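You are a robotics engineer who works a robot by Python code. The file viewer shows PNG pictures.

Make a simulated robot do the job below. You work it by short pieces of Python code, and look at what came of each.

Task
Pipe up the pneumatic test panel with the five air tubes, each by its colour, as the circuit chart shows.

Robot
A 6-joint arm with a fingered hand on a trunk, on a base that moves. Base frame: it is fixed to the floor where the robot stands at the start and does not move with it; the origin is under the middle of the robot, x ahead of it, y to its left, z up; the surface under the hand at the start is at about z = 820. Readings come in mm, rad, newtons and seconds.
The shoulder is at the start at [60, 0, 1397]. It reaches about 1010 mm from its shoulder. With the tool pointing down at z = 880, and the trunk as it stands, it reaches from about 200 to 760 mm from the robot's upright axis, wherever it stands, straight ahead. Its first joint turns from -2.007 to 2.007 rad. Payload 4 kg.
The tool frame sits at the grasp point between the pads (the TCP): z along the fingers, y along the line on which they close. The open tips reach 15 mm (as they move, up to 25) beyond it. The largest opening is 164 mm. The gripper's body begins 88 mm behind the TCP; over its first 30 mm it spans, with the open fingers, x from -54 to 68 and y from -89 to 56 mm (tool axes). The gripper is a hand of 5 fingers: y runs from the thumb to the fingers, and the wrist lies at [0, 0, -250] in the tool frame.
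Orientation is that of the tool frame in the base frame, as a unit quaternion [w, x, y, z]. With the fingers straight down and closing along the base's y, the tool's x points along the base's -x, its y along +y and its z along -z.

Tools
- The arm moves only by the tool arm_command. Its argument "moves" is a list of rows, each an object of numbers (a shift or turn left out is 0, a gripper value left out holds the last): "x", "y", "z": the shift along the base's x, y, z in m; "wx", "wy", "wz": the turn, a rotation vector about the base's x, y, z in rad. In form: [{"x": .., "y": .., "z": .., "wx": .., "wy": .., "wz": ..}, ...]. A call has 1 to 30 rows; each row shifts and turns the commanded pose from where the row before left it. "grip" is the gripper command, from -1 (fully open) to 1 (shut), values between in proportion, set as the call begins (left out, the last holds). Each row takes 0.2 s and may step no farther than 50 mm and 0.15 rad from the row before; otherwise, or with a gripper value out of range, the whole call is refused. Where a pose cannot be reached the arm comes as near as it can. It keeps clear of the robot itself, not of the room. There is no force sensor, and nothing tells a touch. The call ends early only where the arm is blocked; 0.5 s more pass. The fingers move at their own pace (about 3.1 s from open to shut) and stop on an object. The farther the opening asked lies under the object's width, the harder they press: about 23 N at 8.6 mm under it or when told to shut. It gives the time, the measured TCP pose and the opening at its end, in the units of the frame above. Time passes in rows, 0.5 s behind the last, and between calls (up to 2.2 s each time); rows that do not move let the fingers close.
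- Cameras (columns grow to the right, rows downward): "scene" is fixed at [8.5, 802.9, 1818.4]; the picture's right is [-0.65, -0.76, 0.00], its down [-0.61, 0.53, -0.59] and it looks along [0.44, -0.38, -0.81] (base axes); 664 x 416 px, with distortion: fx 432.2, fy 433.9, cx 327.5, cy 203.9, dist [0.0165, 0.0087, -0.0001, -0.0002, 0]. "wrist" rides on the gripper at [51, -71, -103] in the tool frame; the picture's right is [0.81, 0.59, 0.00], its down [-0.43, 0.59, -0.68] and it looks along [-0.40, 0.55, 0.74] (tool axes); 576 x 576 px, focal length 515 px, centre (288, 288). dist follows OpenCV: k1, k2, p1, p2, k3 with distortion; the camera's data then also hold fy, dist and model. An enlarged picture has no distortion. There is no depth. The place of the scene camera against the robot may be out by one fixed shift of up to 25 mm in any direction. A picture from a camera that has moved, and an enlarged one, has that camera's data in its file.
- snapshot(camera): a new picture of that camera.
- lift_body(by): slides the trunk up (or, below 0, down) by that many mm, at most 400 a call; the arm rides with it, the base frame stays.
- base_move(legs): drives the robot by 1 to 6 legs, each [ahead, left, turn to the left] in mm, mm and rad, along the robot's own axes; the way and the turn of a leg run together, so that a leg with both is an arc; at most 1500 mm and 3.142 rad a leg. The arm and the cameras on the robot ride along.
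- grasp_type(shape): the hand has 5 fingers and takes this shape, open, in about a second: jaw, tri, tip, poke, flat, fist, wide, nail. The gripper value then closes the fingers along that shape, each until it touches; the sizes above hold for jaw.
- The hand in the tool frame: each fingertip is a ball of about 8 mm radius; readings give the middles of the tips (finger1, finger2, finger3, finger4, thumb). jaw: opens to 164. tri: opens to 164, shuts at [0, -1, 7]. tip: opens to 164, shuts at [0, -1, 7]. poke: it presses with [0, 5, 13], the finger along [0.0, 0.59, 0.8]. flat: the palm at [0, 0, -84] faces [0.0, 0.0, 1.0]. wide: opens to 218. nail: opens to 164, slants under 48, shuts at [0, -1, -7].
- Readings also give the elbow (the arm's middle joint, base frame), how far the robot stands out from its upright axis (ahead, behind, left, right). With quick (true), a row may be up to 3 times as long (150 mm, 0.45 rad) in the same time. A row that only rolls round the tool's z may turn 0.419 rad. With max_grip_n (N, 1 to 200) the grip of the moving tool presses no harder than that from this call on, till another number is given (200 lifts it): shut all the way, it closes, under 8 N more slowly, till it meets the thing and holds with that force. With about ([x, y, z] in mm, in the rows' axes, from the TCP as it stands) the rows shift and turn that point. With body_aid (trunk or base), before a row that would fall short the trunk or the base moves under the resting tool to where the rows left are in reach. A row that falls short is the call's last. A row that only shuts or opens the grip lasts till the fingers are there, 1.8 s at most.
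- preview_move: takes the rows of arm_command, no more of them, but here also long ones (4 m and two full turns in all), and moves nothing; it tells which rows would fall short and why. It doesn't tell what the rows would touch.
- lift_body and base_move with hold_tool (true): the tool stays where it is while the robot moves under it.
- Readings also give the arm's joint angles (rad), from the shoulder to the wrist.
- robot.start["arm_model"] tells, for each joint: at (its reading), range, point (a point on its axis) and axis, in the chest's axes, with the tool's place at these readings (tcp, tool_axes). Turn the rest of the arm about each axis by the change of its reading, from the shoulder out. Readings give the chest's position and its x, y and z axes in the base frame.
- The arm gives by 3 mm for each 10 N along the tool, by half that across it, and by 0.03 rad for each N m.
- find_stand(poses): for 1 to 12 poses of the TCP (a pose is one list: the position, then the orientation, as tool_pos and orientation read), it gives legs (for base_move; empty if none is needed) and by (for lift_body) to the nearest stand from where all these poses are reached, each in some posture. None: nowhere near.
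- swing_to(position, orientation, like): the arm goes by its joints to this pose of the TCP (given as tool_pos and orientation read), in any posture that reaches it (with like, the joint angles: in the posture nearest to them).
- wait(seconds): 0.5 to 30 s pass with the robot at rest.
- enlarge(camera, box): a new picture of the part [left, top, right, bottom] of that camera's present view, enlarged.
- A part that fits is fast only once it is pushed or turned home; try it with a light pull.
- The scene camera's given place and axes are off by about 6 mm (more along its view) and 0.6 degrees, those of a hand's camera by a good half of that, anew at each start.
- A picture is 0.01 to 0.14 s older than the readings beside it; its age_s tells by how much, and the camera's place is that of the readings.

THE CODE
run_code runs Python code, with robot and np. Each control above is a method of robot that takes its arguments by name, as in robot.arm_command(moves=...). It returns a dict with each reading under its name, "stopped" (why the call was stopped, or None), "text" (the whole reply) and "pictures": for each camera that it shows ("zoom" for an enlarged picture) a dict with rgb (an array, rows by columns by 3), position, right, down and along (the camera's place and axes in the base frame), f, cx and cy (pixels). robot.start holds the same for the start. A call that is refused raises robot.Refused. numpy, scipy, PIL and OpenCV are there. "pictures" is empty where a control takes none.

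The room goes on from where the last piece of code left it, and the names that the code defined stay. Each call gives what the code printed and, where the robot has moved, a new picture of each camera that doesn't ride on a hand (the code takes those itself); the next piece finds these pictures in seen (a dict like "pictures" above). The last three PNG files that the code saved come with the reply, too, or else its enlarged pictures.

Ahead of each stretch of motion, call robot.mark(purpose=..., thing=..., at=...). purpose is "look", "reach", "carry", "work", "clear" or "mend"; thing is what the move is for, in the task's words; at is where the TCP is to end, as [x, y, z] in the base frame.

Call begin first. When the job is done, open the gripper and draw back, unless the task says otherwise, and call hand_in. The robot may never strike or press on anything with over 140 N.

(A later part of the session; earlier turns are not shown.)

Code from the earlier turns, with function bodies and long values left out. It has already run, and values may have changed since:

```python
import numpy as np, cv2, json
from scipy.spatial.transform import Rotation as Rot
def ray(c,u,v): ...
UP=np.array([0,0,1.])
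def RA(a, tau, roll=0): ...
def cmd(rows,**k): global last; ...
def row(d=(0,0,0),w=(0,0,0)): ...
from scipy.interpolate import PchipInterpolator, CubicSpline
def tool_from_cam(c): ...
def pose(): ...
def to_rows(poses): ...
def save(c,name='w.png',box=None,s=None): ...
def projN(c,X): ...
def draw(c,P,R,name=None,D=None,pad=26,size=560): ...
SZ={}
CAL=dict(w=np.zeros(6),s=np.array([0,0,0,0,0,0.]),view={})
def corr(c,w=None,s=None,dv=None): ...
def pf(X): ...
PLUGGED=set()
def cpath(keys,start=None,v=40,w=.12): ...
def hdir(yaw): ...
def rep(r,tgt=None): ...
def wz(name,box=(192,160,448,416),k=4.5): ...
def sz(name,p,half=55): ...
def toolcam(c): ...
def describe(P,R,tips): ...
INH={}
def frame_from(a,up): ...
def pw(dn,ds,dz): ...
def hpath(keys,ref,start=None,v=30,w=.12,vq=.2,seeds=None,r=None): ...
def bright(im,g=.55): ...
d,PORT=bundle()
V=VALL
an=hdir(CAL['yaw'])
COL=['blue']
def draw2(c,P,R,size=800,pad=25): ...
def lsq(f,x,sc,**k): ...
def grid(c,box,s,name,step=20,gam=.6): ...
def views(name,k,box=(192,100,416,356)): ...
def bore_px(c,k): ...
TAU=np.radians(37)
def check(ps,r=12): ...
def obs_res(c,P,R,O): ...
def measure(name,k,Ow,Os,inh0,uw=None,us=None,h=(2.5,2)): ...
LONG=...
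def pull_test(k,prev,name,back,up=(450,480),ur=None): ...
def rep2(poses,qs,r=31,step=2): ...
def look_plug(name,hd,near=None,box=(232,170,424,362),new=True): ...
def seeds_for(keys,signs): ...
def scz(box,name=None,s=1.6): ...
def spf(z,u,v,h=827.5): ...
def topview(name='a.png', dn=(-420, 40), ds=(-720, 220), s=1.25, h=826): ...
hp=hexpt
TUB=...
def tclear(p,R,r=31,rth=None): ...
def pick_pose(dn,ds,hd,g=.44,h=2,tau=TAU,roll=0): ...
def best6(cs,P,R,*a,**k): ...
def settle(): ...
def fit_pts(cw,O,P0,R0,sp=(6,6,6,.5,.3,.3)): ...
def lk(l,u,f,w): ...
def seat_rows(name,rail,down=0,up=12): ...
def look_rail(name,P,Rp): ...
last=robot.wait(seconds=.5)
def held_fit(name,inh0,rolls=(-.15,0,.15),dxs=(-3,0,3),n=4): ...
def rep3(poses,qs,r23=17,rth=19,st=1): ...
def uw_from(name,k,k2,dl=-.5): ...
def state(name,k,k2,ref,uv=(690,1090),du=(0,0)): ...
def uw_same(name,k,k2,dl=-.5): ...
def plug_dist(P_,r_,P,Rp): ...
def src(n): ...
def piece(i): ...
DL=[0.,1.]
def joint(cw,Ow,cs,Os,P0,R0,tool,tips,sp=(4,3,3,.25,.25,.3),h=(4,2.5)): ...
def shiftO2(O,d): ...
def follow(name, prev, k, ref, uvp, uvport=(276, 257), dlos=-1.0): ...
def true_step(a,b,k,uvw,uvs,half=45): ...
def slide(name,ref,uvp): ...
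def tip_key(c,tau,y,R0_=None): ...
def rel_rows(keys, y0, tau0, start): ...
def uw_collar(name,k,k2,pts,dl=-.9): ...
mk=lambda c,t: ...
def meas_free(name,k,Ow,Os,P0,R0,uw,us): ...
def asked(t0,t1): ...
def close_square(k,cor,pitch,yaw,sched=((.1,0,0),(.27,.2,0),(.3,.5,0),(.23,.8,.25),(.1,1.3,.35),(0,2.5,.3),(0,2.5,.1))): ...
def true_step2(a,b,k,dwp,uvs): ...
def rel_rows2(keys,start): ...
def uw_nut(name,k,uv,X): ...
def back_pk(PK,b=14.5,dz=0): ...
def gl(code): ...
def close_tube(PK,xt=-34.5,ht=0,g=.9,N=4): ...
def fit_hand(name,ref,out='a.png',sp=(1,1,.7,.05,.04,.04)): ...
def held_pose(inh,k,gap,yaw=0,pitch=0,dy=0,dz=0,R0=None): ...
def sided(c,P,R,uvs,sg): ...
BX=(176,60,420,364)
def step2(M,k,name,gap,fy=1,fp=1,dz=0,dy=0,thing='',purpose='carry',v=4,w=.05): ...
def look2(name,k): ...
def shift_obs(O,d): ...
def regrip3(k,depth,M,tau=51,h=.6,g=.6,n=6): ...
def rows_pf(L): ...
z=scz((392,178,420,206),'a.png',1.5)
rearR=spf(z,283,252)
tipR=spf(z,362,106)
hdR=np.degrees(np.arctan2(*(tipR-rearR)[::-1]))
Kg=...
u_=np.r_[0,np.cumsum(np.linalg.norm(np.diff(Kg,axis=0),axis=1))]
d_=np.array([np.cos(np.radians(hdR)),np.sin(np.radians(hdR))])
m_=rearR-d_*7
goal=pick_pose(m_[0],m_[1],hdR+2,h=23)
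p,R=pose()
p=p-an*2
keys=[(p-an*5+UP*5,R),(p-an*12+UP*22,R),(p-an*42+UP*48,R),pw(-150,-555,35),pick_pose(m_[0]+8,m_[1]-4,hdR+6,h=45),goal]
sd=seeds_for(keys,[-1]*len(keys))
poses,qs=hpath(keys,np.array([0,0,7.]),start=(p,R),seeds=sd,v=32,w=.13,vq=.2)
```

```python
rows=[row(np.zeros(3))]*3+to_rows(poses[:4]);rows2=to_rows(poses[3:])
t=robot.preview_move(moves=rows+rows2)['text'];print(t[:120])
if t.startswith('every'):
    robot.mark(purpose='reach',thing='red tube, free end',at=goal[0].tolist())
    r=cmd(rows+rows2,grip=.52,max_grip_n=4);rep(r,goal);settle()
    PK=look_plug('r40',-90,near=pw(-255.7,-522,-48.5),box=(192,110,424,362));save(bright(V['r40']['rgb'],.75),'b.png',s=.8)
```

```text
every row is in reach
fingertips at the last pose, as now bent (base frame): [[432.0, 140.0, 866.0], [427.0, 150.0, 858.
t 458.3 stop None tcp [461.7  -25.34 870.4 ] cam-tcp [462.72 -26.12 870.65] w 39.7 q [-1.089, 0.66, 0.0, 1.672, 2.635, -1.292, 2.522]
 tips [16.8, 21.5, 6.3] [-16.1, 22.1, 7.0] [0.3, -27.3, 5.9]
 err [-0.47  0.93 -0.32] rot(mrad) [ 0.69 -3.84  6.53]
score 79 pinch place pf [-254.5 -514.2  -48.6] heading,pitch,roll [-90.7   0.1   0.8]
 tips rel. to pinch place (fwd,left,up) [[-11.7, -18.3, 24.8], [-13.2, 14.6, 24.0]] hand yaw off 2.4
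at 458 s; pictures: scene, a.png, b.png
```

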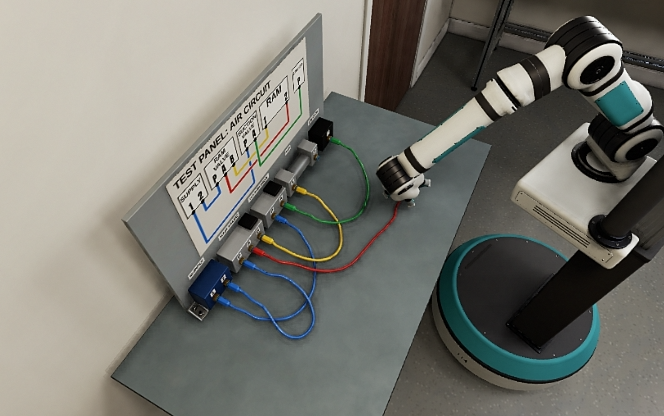

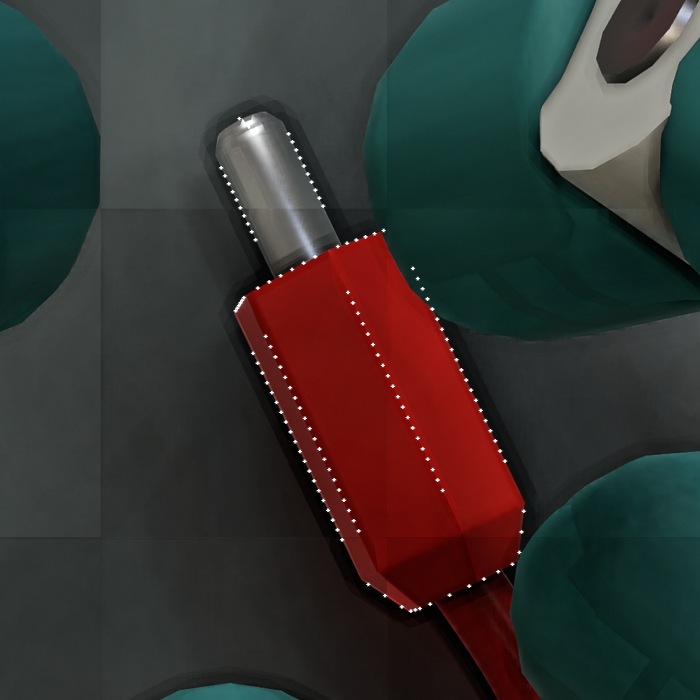

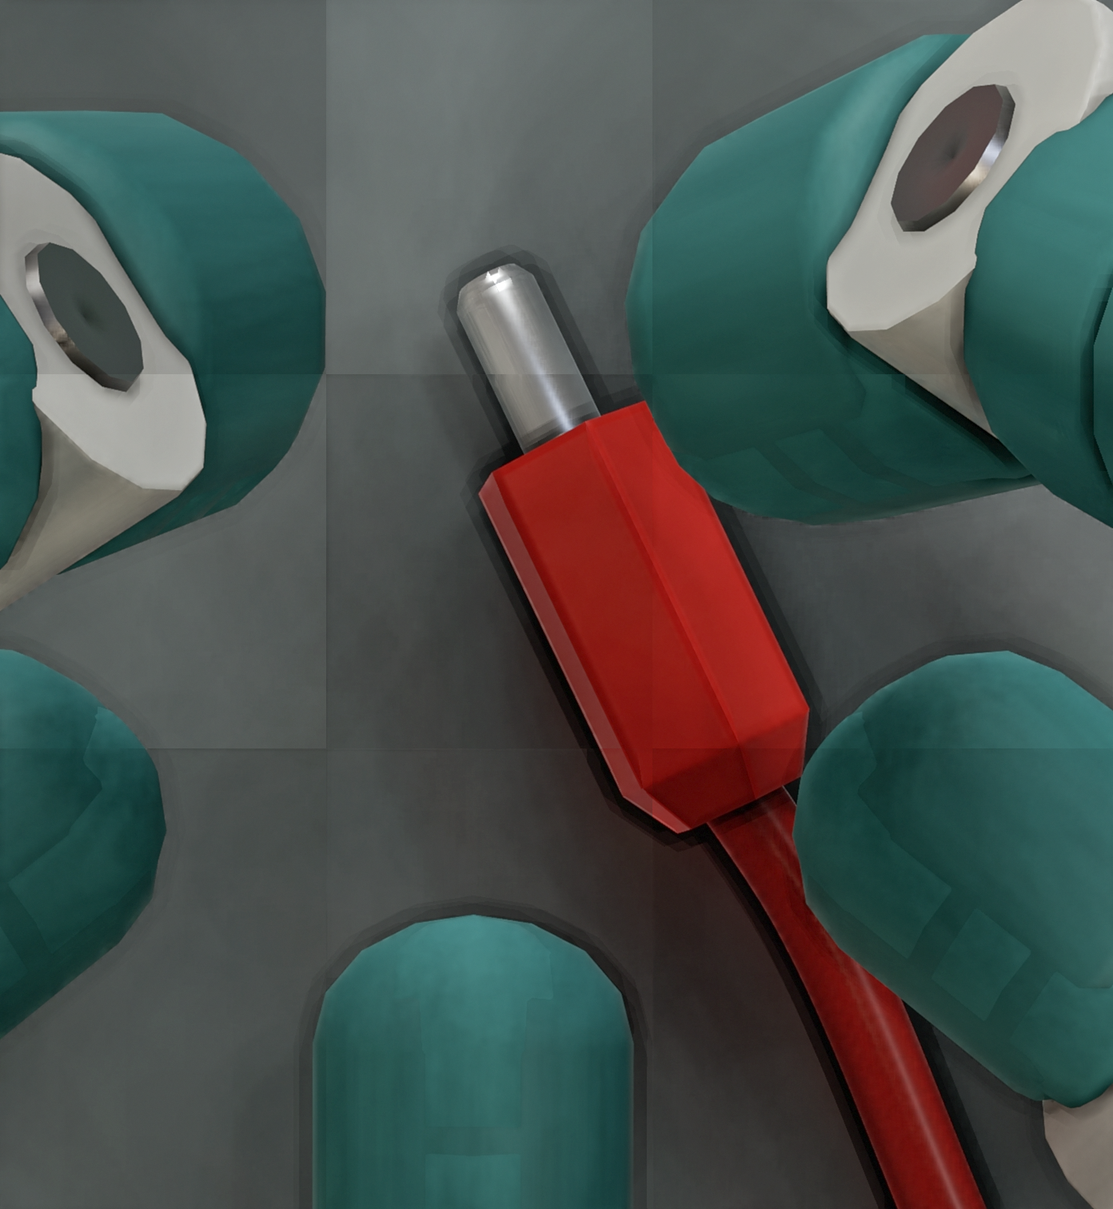

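```python
PKT=back_pk(PK,14.3,0);m=PKT[4]
goal=pick_pose(m[0],m[1],PKT[5]+3,h=.8+m[2]+49.1,g=.52);mid=(goal[0]+UP*10,goal[1])
ps=cpath([mid,goal],v=9,w=.06);ok=check(ps,r=28)
if ok:
    robot.mark(purpose='reach',thing='red tube, free end',at=goal[0].tolist());r=cmd(to_rows(ps));rep(r,goal);settle()
    PK=look_plug('r41',-90,near=pw(-255.7,-522,-48.5),box=(192,110,424,400));save(bright(V['r41']['rgb'],.75),'b.png',s=.7)
```

```text
6 rows; j5 [np.float64(2.63), np.float64(2.63)] j6 [np.float64(-1.3), np.float64(-1.28)] end [-1.09  0.71  1.65  2.63 -1.27  2.53] err 0.0001 min clear (np.float64(169.2), 'f4', 'E')
every row is in reach

t 459.8 stop None tcp [462.19 -24.13 848.5 ] cam-tcp [463.3  -25.99 848.35] w 39.7 q [-1.087, 0.698, 0.0, 1.667, 2.637, -1.255, 2.531]
 tips [16.8, 21.5, 6.3] [-16.1, 22.1, 7.0] [0.3, -27.3, 5.9]
 err [-1.15 -1.4   0.65] rot(mrad) [ 9.18  3.3  -8.2 ]
score 86 pinch place pf [-254.7 -515.1  -49.2] heading,pitch,roll [-90.9   0.1   0.7]
 tips rel. to pinch place (fwd,left,up) [[-12.9, -17.7, 3.4], [-14.5, 15.1, 2.3]] hand yaw off 2.8
at 460 s; pictures: scene, a.png, b.png
```

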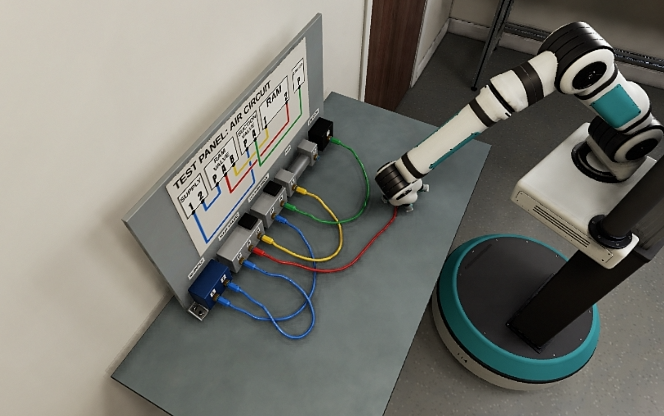

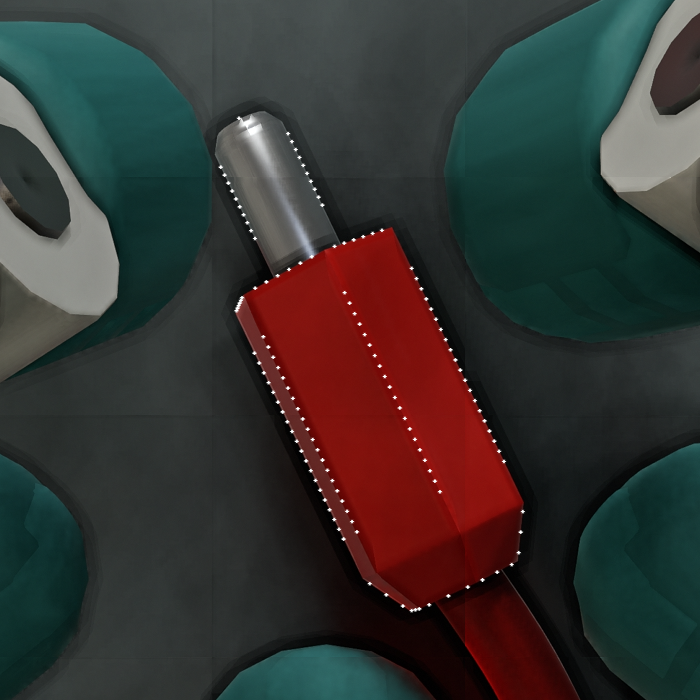

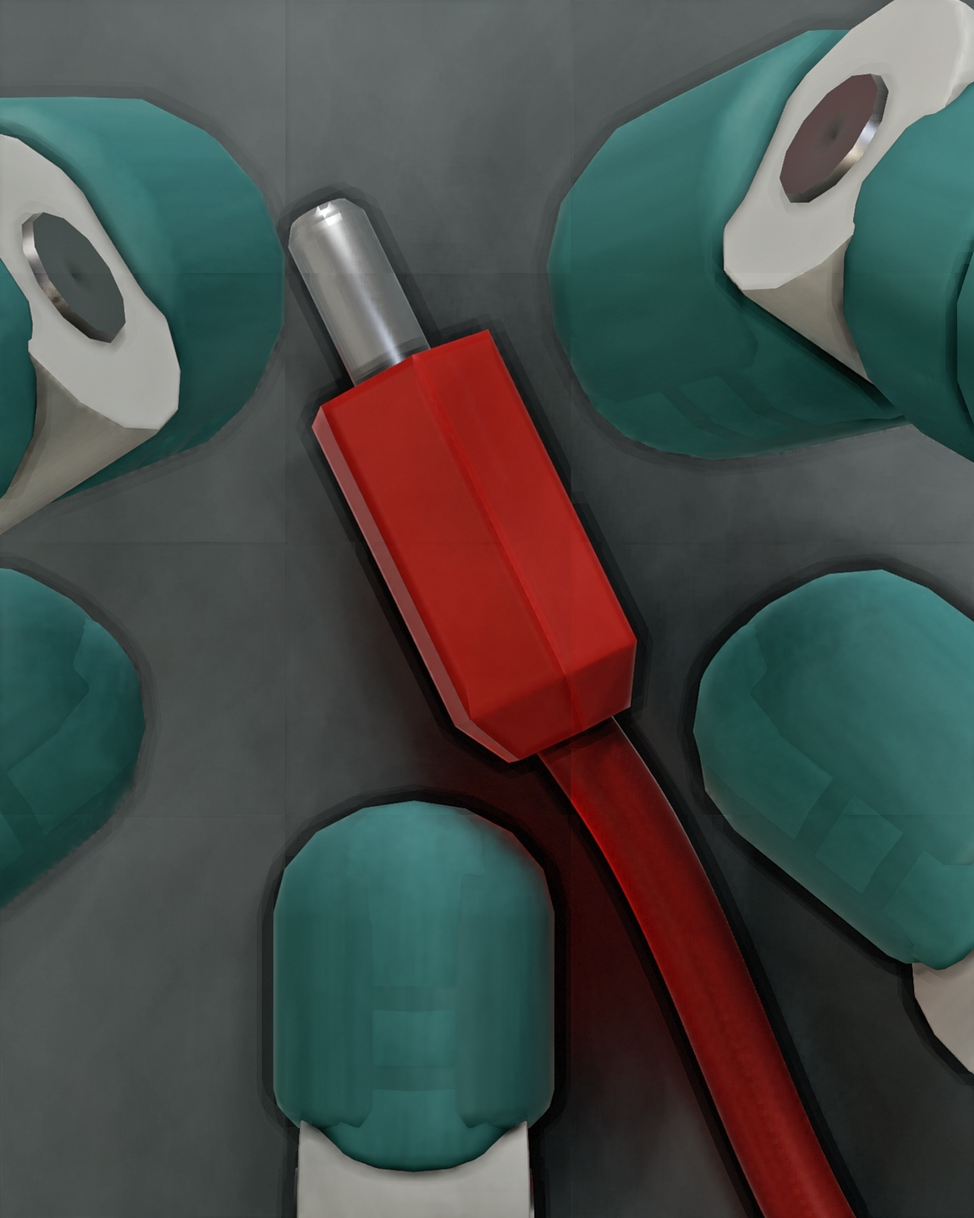

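```python
print(last['t'], last['fingertips'])
cw=corr(V['r41']);P_,Rp_=PK[0],PK[1];F_=PK[3];rear=P_-Rp_[:,0]*28
cs=corr(z);o_,d_=ray(cs,283,252);cs['position']=rear-d_*((rear-o_)@d_)
print('rear px wrist',projN(cw,rear[None])[0]*.7,'tip px scene',projN(cs,(P_+Rp_[:,0]*13.5)[None])[0])
Sc=np.array([(283,252),(277,272),(268,292),(255,313),(237,340),(215,375),(195,410)],float);Sc=PchipInterpolator(np.arange(7),Sc)(np.linspace(0,6,300))
for uv in[(610,790),(645,850),(680,920),(720,1010),(765,1120),(805,1215)]:
    o_,d_=ray(cw,uv[0]/.7,uv[1]/.7);ts=np.linspace(-12,12,241)+(rear[2]-o_[2])/d_[2];X=o_+ts[:,None]*d_;U=projN(cs,X);e_=np.linalg.norm(U[:,None]-Sc[None],axis=2).min(1);i_=e_.argmin()
    print(uv,(F_.T@(X[i_]-P_)).round(1),round(e_[i_],2),'if level',(F_.T@(X[120]-P_)).round(1))
```

```text
459.8 [[25.4, -8.6, 6.2], [16.8, 21.5, 6.3], [-16.1, 22.1, 7.0], [-26.0, -9.5, 5.4], [0.3, -27.3, 5.9]]
rear px wrist [568.98 735.29] tip px scene [365.86 100.88]
(610, 790) [-32.8  -0.7  -0.7] 0.1 if level [-32.7  -1.    0.1]
(645, 850) [-37.8  -0.9  -1.5] 0.07 if level [-37.6  -1.4   0.1]
(680, 920) [-44.    0.2  -5.1] 0.13 if level [-43.2  -1.5   0.1]
(720, 1010) [-51.6   1.1  -7.1] 0.09 if level [-50.2  -1.3   0.1]
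(765, 1120) [-60.1   1.1  -5.5] 0.05 if level [-58.7  -0.8   0.1]
(805, 1215) [-67.2   0.9  -3.6] 0.04 if level [-66.1  -0.4   0.1]
at 460 s; pictures: none, as the robot has not moved
```

```python
def close_tube(PK,xt=-34.5,ht=0,yt=0,g=.9,N=4):
    off,F=PK[2],PK[3];a,l=F[:,0],F[:,1];T=np.array(last['fingertips']);dy=(T[1,1]+T[2,1])/2-.809*(49-41*g)
    back=(-21+off[0])+dy*np.cos(TAU)-xt;down=off[2]+dy*np.sin(TAU)-ht;print('back %.1f down %.1f'%(back,down))
    wb=np.array([.38,.32,.19,.11]);wd=np.array([.34,.3,.22,.14]);wl=np.array([.7,.3,0,0])
    rows=[row(-a*back*b-l*(off[1]-yt)*c-UP*down*d) for b,c,d in zip(wb,wl,wd)]+[row(np.zeros(3))]
    robot.mark(purpose='reach',thing='red tube, free end',at=(pose()[0]-a*back-UP*down).tolist())
    r=cmd(rows,grip=g,max_grip_n=N);rep(r);print(r['fingertips']);return r
r=close_tube(PK,-34.2,-.3,-.5);settle()
c=wz('r42',BX,5);save(bright(c['rgb'],.75),'b.png',s=.7)
cw=corr(V['r42']);o=best6([cw],PK[0],PK[1],n=3,sp=(1,1,.3,.05,.02,.03));p,R=tool_from_cam(V['r42']);print(o[0],pf(o[1]),pf(PK[0]));INH['r42']=(R.T@(o[1]-p),R.T@o[2]);describe(*INH['r42'],V['r42']['tips']);save(draw(cw,o[1],o[2],size=700,pad=28),'a.png')
```

```text
back 9.1 down 10.4
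t 461.3 stop None tcp [464.73 -16.75 837.5 ] cam-tcp [464.51 -16.81 838.27] w 10.8 q [-1.098, 0.731, 0.0, 1.639, 2.642, -1.253, 2.539]
 tips [8.3, 8.4, 6.6] [-7.1, 8.2, 5.3] [0.1, -10.4, 5.0]
[[11.3, -3.8, 5.4], [8.3, 8.4, 6.6], [-7.1, 8.2, 5.3], [-10.7, -3.8, 6.8], [0.1, -10.4, 5.0]]
23.015369558998906 [[-254.35 -536.92  -48.42]] [[-255.01 -536.13  -49.26]]
front(level frame) [32.43 -1.51 -4.37] tip [45.77 -1.99 -2.36] yaw,pitch(down+),roll [ -2.07  -8.57 -12.06]
   finger 1 in plug frame [-33.63  -7.55  -2.91]
   finger 2 in plug frame [-34.83   7.22   1.49]
   finger 4 in plug frame [-20.2   -1.83  11.58]
at 461 s; pictures: scene, b.png, a.png
```

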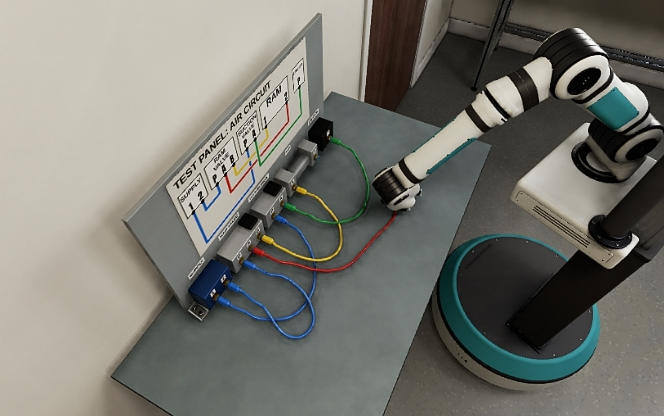

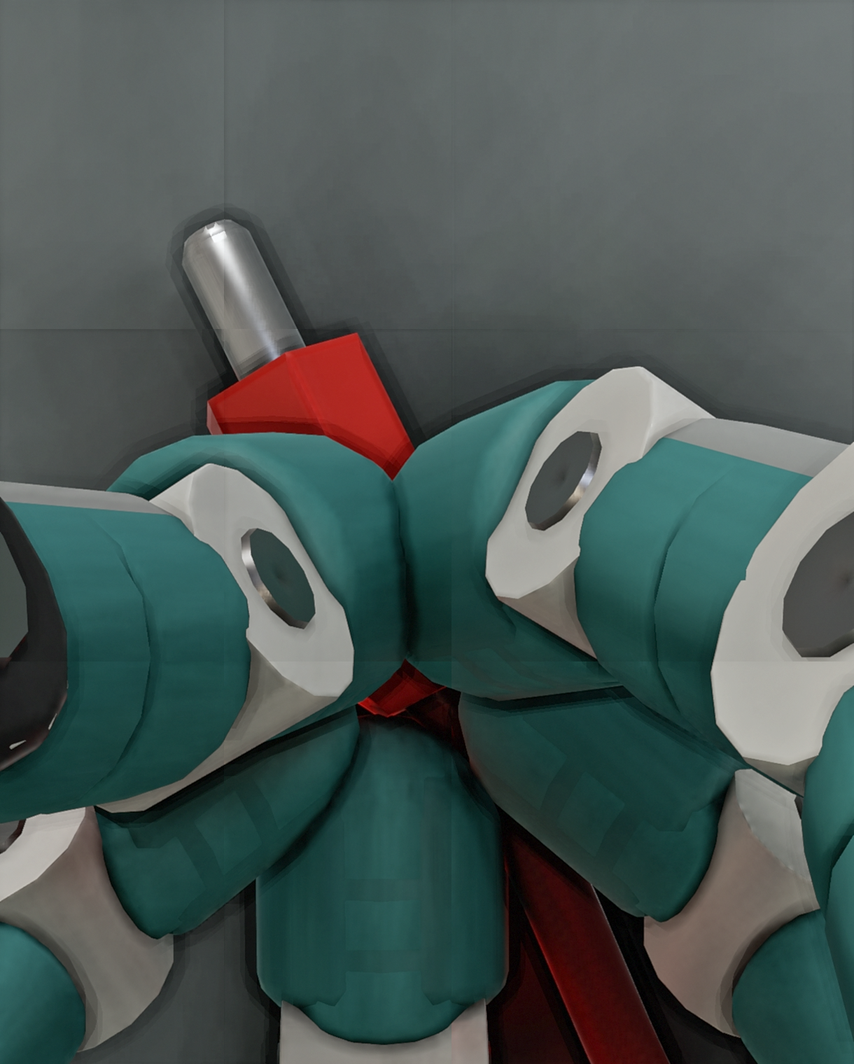

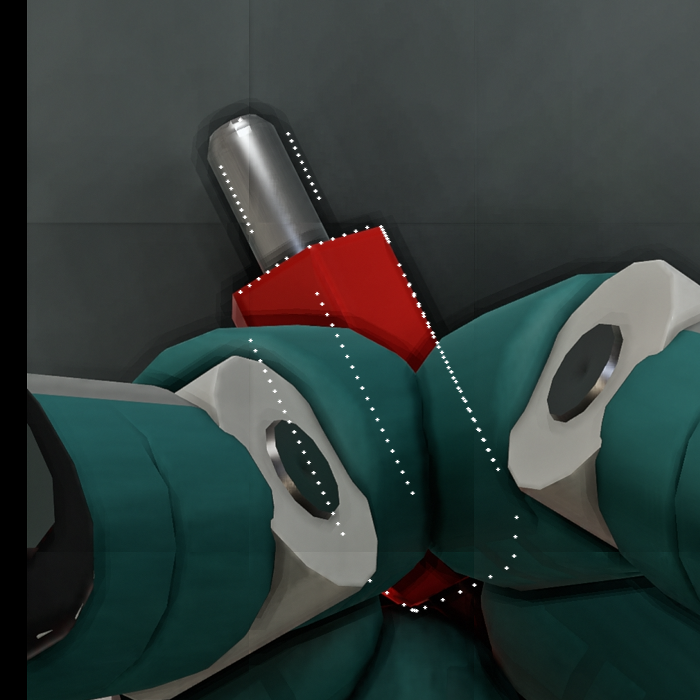

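```python
robot.mark(purpose='carry',thing='red tube to '+LONG['R2'],at=(pose()[0]+UP*17).tolist())
r=cmd([row(UP*d) for d in(2,3,4,4,4)]);rep(r);print(r['fingertips']);settle()
c=wz('r43',BX,5);save(np.hstack([bright(V[n_]['rgb'][250:1500,200:1000],.7) for n_ in('r42','r43')]),'b.png',s=.8)
grid(V['r43'],(230,280,660,720),2.2,'a.png',20,.7);
```

```text
t 462.7 stop None tcp [464.49 -14.93 853.5 ] cam-tcp [464.84 -15.05 853.96] w 11.0 q [-1.1, 0.703, 0.0, 1.637, 2.648, -1.279, 2.527]
 tips [9.2, 9.0, 5.9] [-8.0, 9.0, 5.4] [0.1, -10.4, 5.0]
[[11.3, -3.8, 5.4], [9.2, 9.0, 5.9], [-8.0, 9.0, 5.4], [-10.7, -3.8, 6.8], [0.1, -10.4, 5.0]]
at 463 s; pictures: scene, b.png, a.png
```

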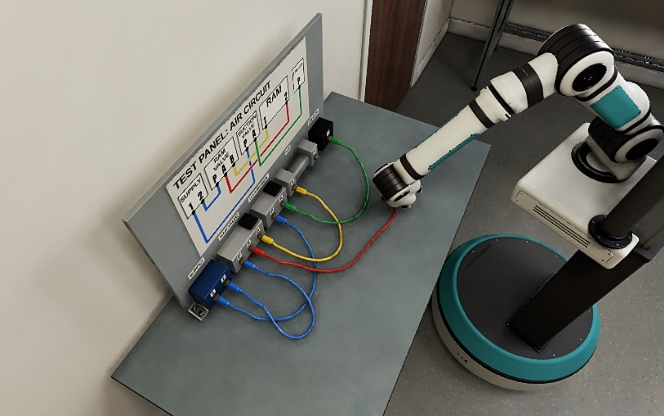

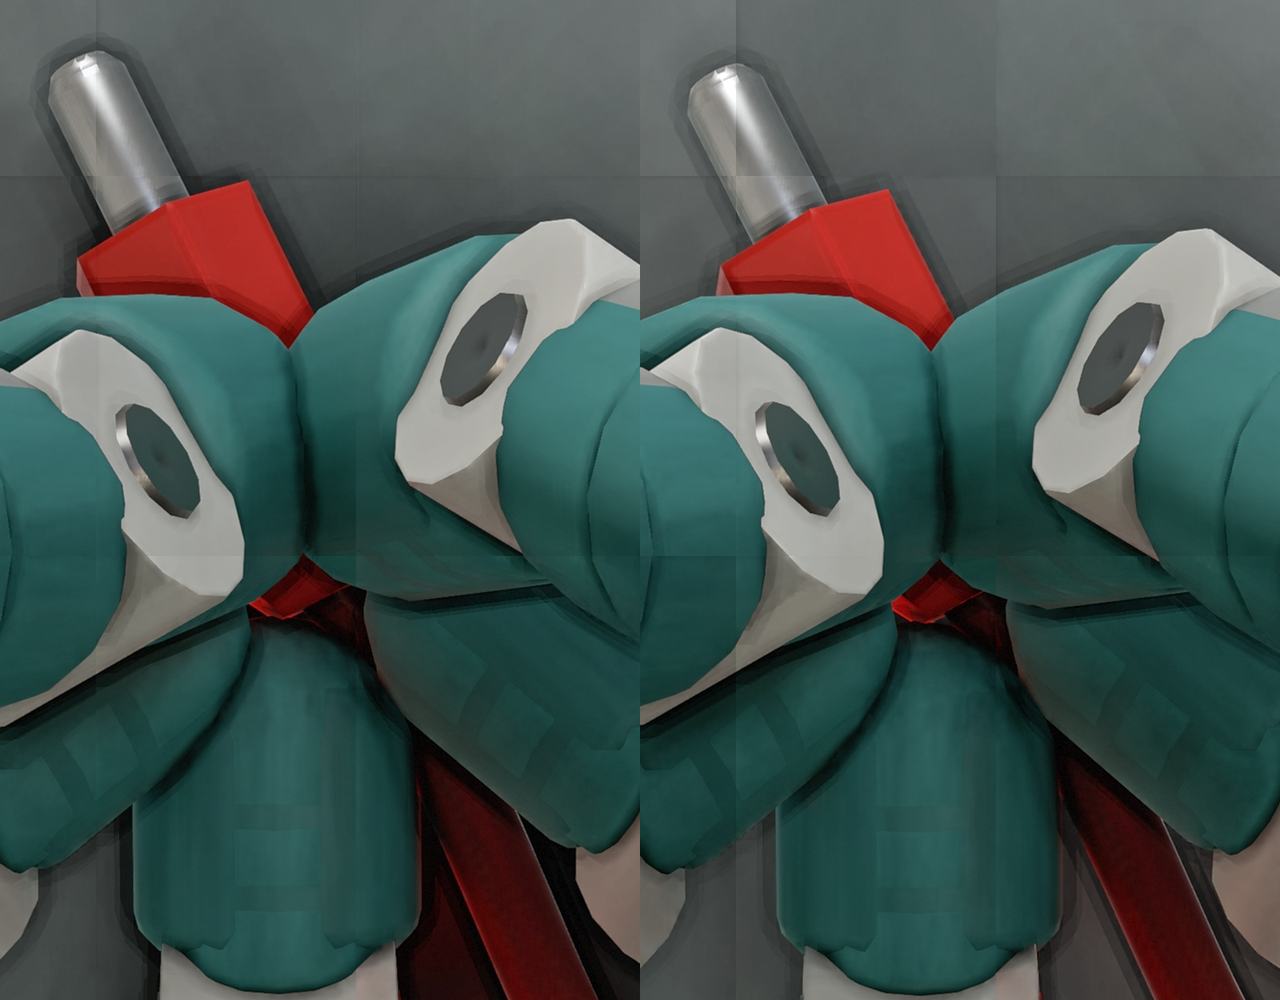

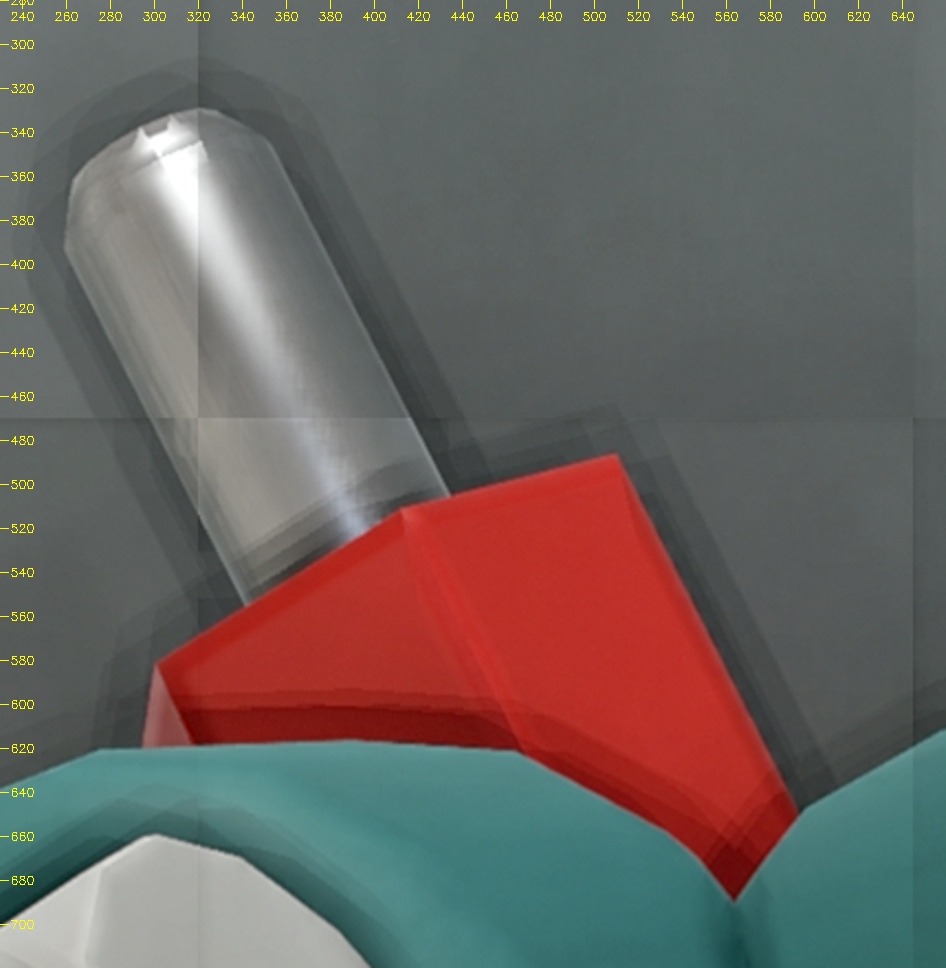

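```python
def fit_in(name,O,inh0):
    c=toolcam(V[name]);P0,R0=inh0;piv=np.array([-28,0,0.]);mk_=lambda x:(lambda Rr:(P0+R0@(x[:3]+piv)-Rr@piv,Rr))(R0@Rot.from_rotvec(x[3:6]).as_matrix())
    f=lambda x:np.r_[obs_res(c,*mk_(x),O),x/np.array([2,2,1.5,.3,.05,.1])]
    o=lsq(f,np.zeros(6),[.3,.3,.3,.02,.02,.02]);print(o.fun.round(1));INH[name]=mk_(o.x);describe(*INH[name],V[name]['tips']);save(draw2(c,*INH[name],size=700),'a.png',s=1)
OwR=[('p',hp(0,60),(301,582),2),('p',hp(0,120),(413,510),2),('p',hp(0,180),(510,486),2),('l',(hp(0,120),hp(-24,120)),[(468,622)],2),('l',(hp(0,180),hp(-24,180)),[(593,650)],2),('p',hp(-28,60,5),(550,1027),5),
 ('s',-1,[(260,395),(341,554)],2),('s',1,[(354,348),(435,505)],2),('e',(298,334),3)]
fit_in('r43',OwR,INH['g37'])
inh=INH['r43'];ref=inh[0]-inh[1][:,0]*19
def plug_key(dn,ds,dz,hd,pitch=0):
    R_=RA(hdir(CAL['yaw']+np.radians(hd)),TAU-np.radians(pitch));return pw(dn,ds,dz)-R_@ref,R_
p,R=pose();print('now',pf(p+R@ref))
goal=held_pose(inh,'R2',7,yaw=1.5,pitch=0,dz=0);print('goal',pf(goal[0]+goal[1]@ref),Rot.from_matrix(frame_from(an,UP).T@goal[1]@RA([1,0,0],0).T).as_euler('ZYX',degrees=True))
keys=[plug_key(-225,-528,-18,-76),plug_key(-160,-535,2,-54),plug_key(-95,-515,6,-29),plug_key(-56,-490,2,-8),goal]
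sd=seeds_for(keys,[-1]*len(keys))
poses,qs=hpath(keys,ref,seeds=sd,v=16,w=.08,vq=.15);print(len(poses));rep3(poses,qs,15,13,2)
print([pf(a+b@(inh[0]+inh[1][:,0]*13.5))[0].round(0).tolist() for a,b in poses[::2]])
print(robot.preview_move(moves=to_rows(poses)[:30])['text'][:200])
```

```text
[-0.1 -0.6 -0.4  0.5  0.   0.8 -0.  -0.5  2.1 -1.  -0.4  0.2 -0.6  0.3 -0.5  0.4  0.5  0.9  0.1  0.2 -0.1]
front(level frame) [33.33  0.59 -7.21] tip [46.67  0.37 -5.15] yaw,pitch(down+),roll [-0.95 -8.82  3.52]
   finger 1 in plug frame [-35.09 -10.22   2.64]
   finger 2 in plug frame [-35.68   6.96   2.02]
   finger 4 in plug frame [-20.55  -0.16  14.77]
now [[-252.27 -516.47  -35.09]]
goal [[ -39.49 -481.99    0.  ]] [  2.58 -38.18  -0.24]
[[2.53, -1.21, 2.38], [2.35, -1.01, 2.1], [2.21, -0.73, 1.79], [2.17, -0.47, 1.47], [2.16, -0.32, 1.3]]
23
0 [-254. -500.  -34.] hd -88 pitch -1 roll -0 [ 2.65 -1.28  2.52] 8.0 f2 r 180.5
2 [-245. -504.  -27.] hd -83 pitch -0 roll -0 [ 2.6  -1.26  2.47] 13.4 f2 r 174.2
4 [-226. -514.  -15.] hd -74 pitch 0 roll -0 [ 2.51 -1.19  2.36] 28.7 f2 r 160.8
6 [-202. -519.   -5.] hd -65 pitch 0 roll 0 [ 2.44 -1.12  2.25] 45.7 f2 r 144.3
8 [-177. -522.    2.] hd -56 pitch 0 roll 0 [ 2.37 -1.03  2.13] 46.9 f3 g 124.4
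10 [-154. -521.    5.] hd -47 pitch 0 roll -0 [ 2.3  -0.94  2.02] 44.7 f3 g 107.6
12 [-131. -515.    6.] hd -38 pitch 0 roll -0 [ 2.25 -0.84  1.91] 43.7 f2 g 88.5
14 [-111. -508.    7.] hd -29 pitch 0 roll -0 [ 2.21 -0.73  1.8 ] 44.7 f2 g 73.0
16 [ -93. -499.    6.] hd -20 pitch -0 roll 0 [ 2.19 -0.62  1.66] 46.6 f1 g 65.2
18 [ -78. -491.    4.] hd -11 pitch -0 roll 0 [ 2.17 -0.51  1.53] 48.8 f1 g 54.1
20 [ -63. -485.    2.] hd -2 pitch 1 roll -0 [ 2.16 -0.39  1.39] 49.0 f1 g 38.7
22 [ -56. -484.    1.] hd 2 pitch 1 roll -0 [ 2.15 -0.32  1.31] 47.7 f2 g 31.5
[[-252.0, -549.0, -36.0], [-239.0, -553.0, -29.0], [-213.0, -561.0, -17.0], [-181.0, -564.0, -7.0], [-149.0, -563.0, 0.0], [-120.0, -557.0, 3.0], [-93.0, -546.0, 5.0], [-68.0, -532.0, 5.0], [-47.0, -516.0, 4.0], [-30.0, -500.0, 2.0], [-14.0, -487.0, 1.0], [-7.0, -481.0, 0.0]]
every row is in reach
fingertips at the last pose, as now bent (base frame): [[627.0, 244.0, 886.0], [617.0, 242.0, 878.0], [611.0, 257.0, 877.0], [619.0, 264.0, 886.0], [627.0, 256.0, 891.0]]
at 463 s; pictures: scene, a.png
```

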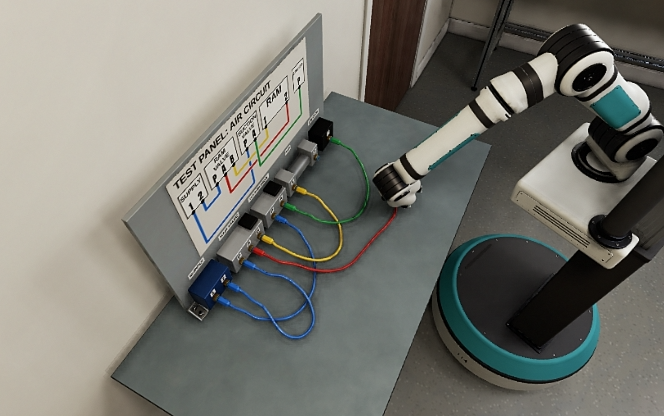

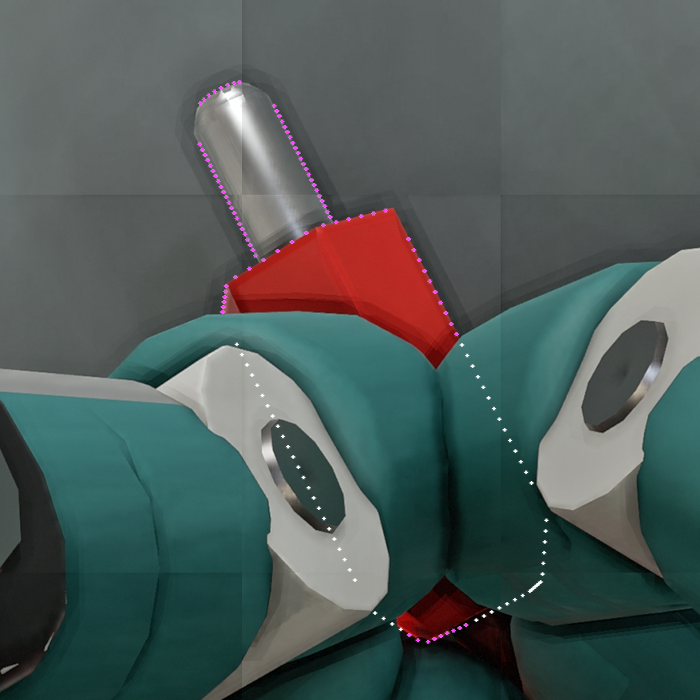

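```python
robot.mark(purpose='carry',thing='red tube to '+LONG['R2'],at=goal[0].tolist())
r=cmd(to_rows(poses));rep(r,goal);print(r['fingertips']);settle()
c,z=views('r44','R2',box=BX);save(bright(c['rgb'],.7),'a.png',s=.75);grid(z,(270,150,420,280),6.5,'b.png',10,.6);print('bores',bore_px(c,'R2'),bore_px(z,'R2'))
```

```text
t 467.5 stop None tcp [665.7    1.89 887.7 ] cam-tcp [665.84   1.82 887.9 ] w 8.0 q [-0.852, 0.576, 0.0, 1.773, 2.117, -0.318, 1.349]
 tips [8.9, 10.7, 7.2] [-9.3, 11.2, 8.0] [0.0, -12.8, 7.4]
 err [-0.49 -1.4  -0.75] rot(mrad) [-0.95 -3.78  0.16]
[[12.0, -4.1, 7.1], [8.9, 10.7, 7.2], [-9.3, 11.2, 8.0], [-11.9, -4.2, 7.7], [0.0, -12.8, 7.4]]
bores [235.89 218.76] [313.79 205.84]
at 468 s; pictures: scene, a.png, b.png
```

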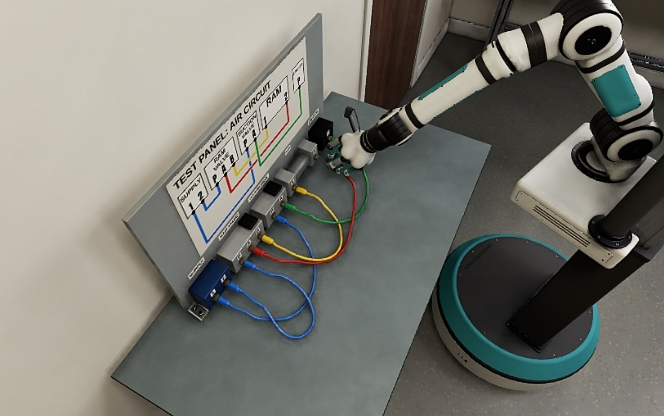

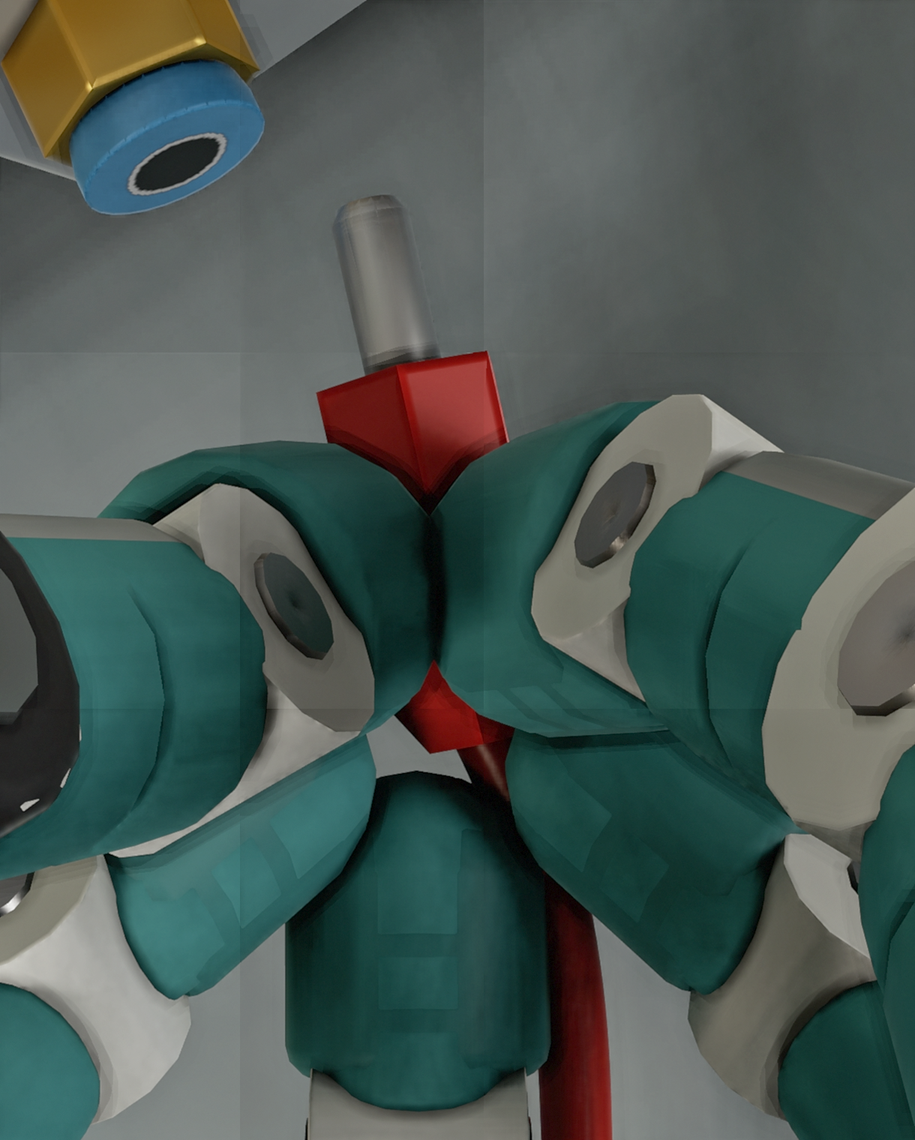

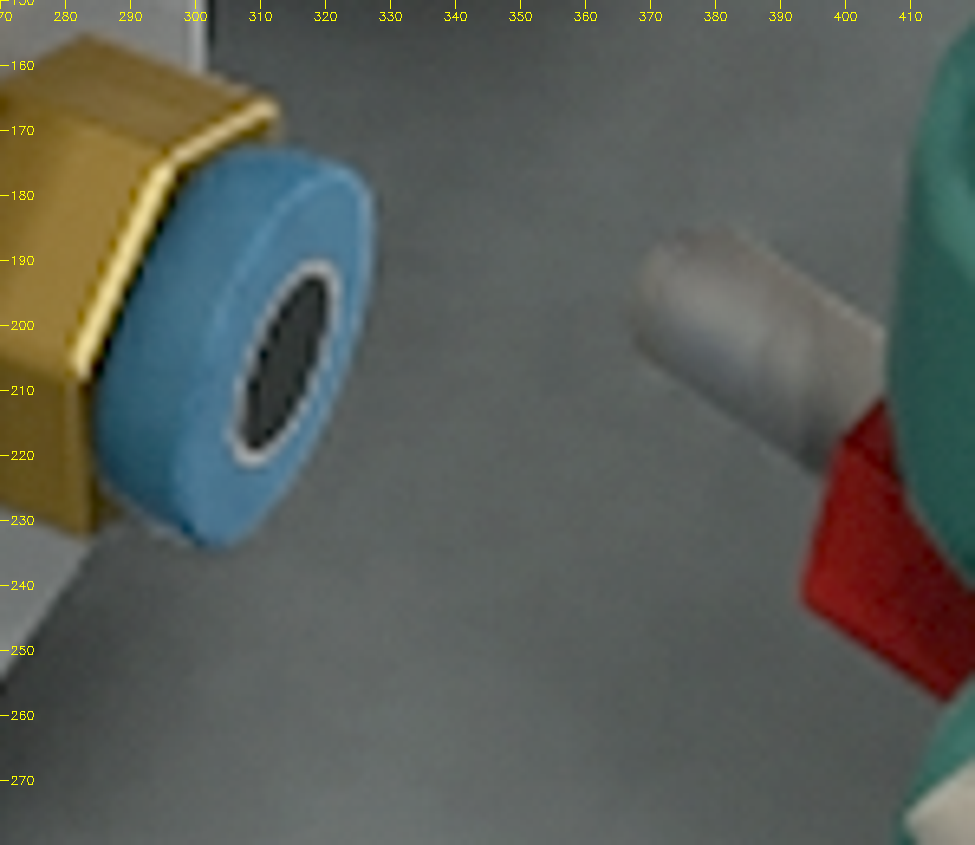

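```python
usR=bore_px(SZ['r44'],'R2')
grid(V['r44'],(360,230,760,700),2.1,'a.png',20,.7)
grid(SZ['r44'],(355,175,435,270),10,'b.png',5,.7)
grid(V['r44'],(460,840,800,1200),2.4,'c.png',20,.7);
```

```text
at 468 s; pictures: a.png, b.png, c.png
```

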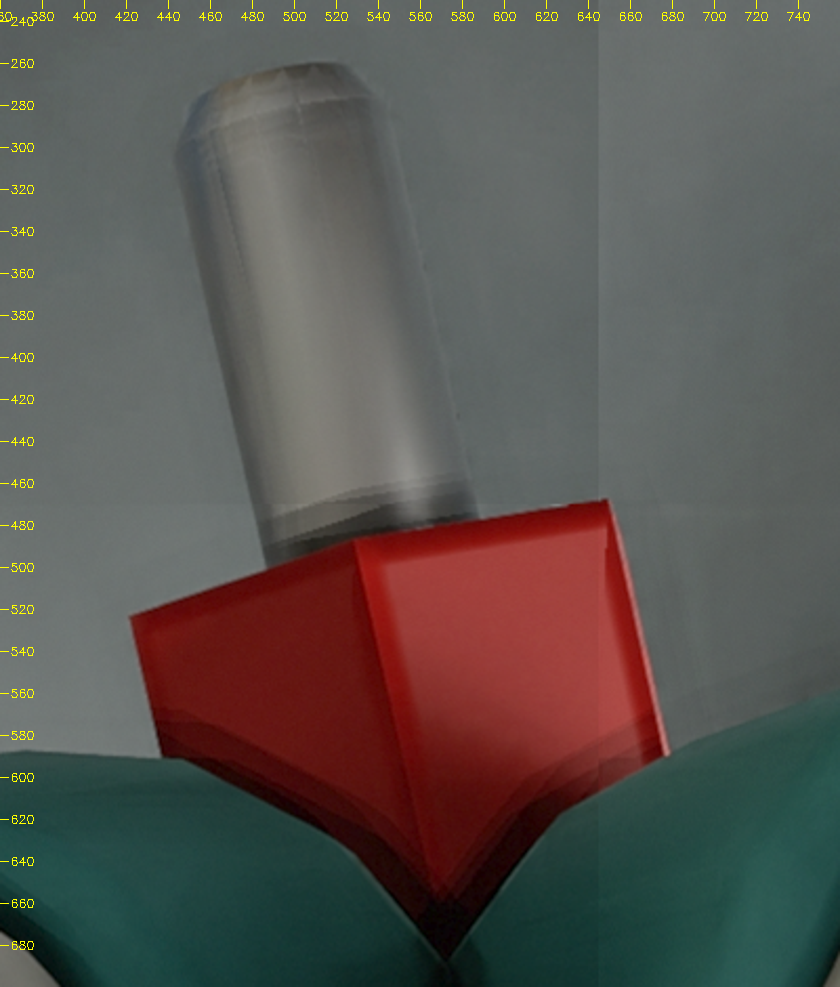

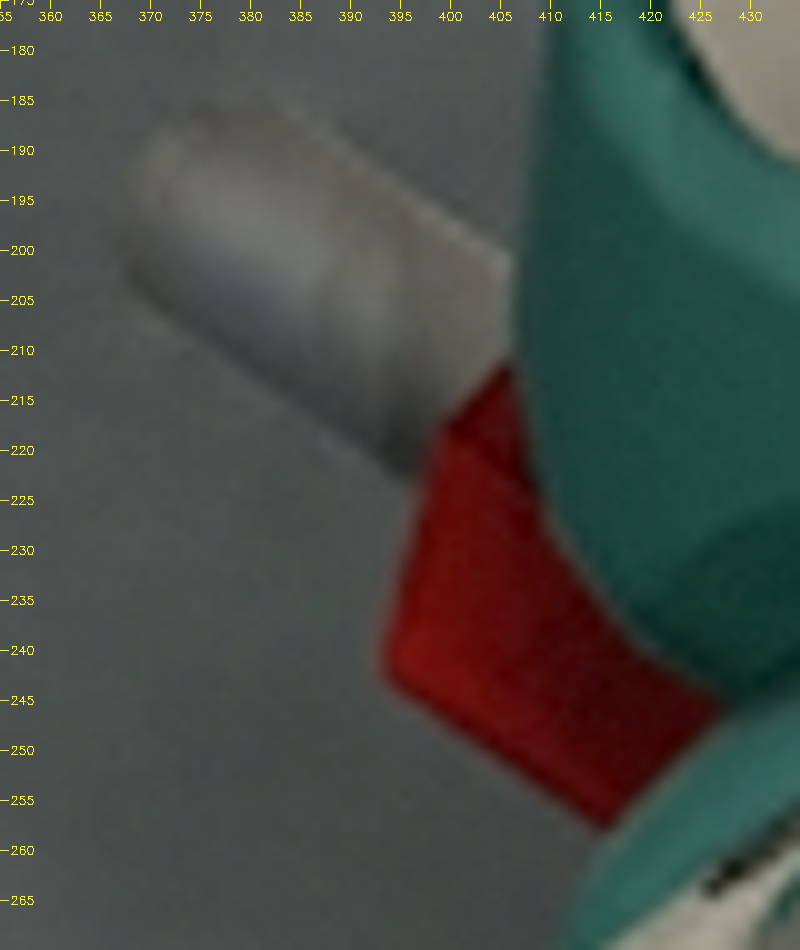

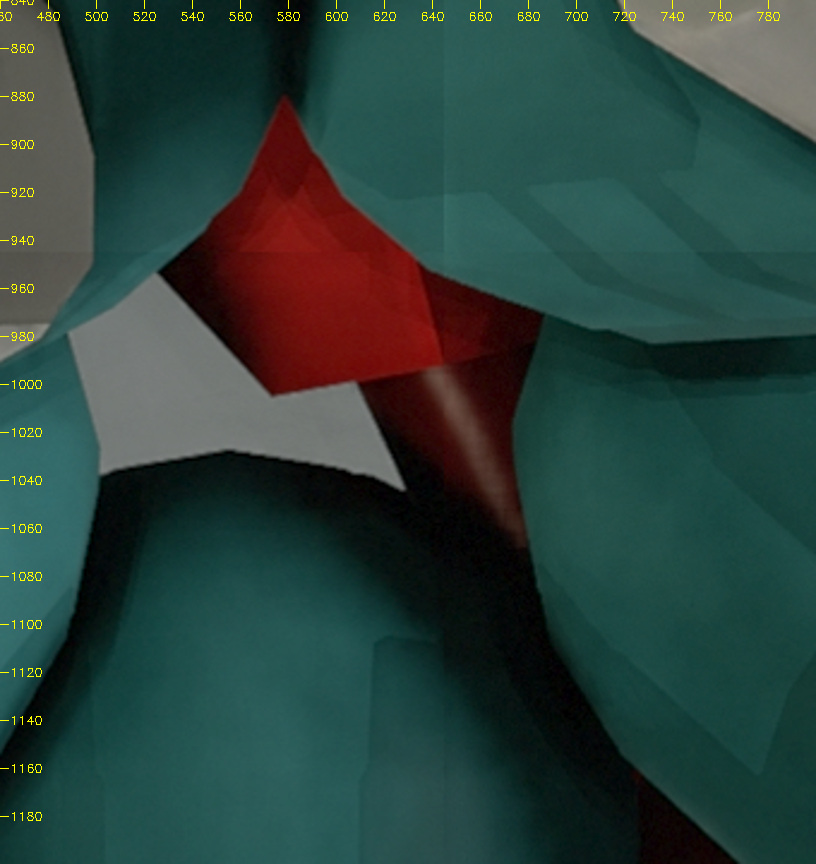

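```python
OwR=[('p',hp(0,60),(422,523),2),('p',hp(0,120),(529,487),2),('p',hp(0,180),(649,468),2),('l',(hp(0,120),hp(-24,120)),[(567,655)],2.5),('l',(hp(0,60),hp(-24,60)),[(436,590)],2),('p',hp(-28,60,5),(573,1005),4),('p',hp(-28,120,5),(645,992),4),
 ('s',-1,[(443,302),(487,499)],2),('s',1,[(542,280),(588,476)],2),('e',(487,263),3)]
OsR=[('p',hp(0,0),(392.8,242.3),.8),('p',hp(0,60),(398.7,218),.8),('s',1,[(383,185.5),(405,199.5)],.6),('s',-1,[(368.5,204.5),(396,223.3)],.6),('l',(hp(0,0),hp(-24,0)),[(415.5,258.3)],.7),('e',(368,191),1.5)]
DL[:]=[-1.3,1.]
P0,R0=INH['r43'];D_=Rot.from_euler('z',-14,degrees=True).as_matrix();R1=R0@D_;P1=P0-R0[:,0]*30+R1[:,0]*30
M=measure('r44','R2',OwR,OsR,(P1,R1),us=usR,h=(2,4))
T=V['r44']['tips']@M[3].T+M[2];F=frame_from(M[1][:,0],UP);print([(F.T@(t-M[0])).round(1).tolist() for t in T])
topview('b.png',ds=(-820,120))
```

```text
bore px [235.9 218.8] offset [-0.6  1.6  0.4]
res [-0.4  0.4 -0.2 -0.1  0.3 -0.3 -0.2  0.2  0.1  0.2  0.1 -0.   1.2  0.8 -1.6 -0.5 -1.3  0.6  0.2  1.  -0.1 -0.8  0.5  0.7  0.8  0.7  0.3 -0.1 -0.3 -0.7 -1.1
 -0.1 -0.1  0.2 -2.5  0.3]
sd [0.09 0.11 0.23 0.01 0.01 0.   0.46] dlos -1.09
tip rel port (in,left,up) [ -9.6 -11.8  -1.8] yaw(left+),pitch(down+),roll [-13.8  -1.3 -13.2]
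front(level frame) [ 32.58  -7.28 -10.27] tip [ 45.34 -11.05  -8.04] yaw,pitch(down+),roll [-16.48  -9.53 -10.55]
   finger 1 in plug frame [-32.68 -11.73   0.86]
   finger 2 in plug frame [-37.7    5.51   3.99]
   finger 4 in plug frame [-17.05  -1.52  17.68]
[[-20.5, -10.9, 12.5], [-32.7, -11.2, 3.5], [-37.7, 6.3, 2.6], [-26.8, 12.1, 12.2], [-17.1, 2.6, 17.6]]
at 468 s; pictures: a.png, b.png
```

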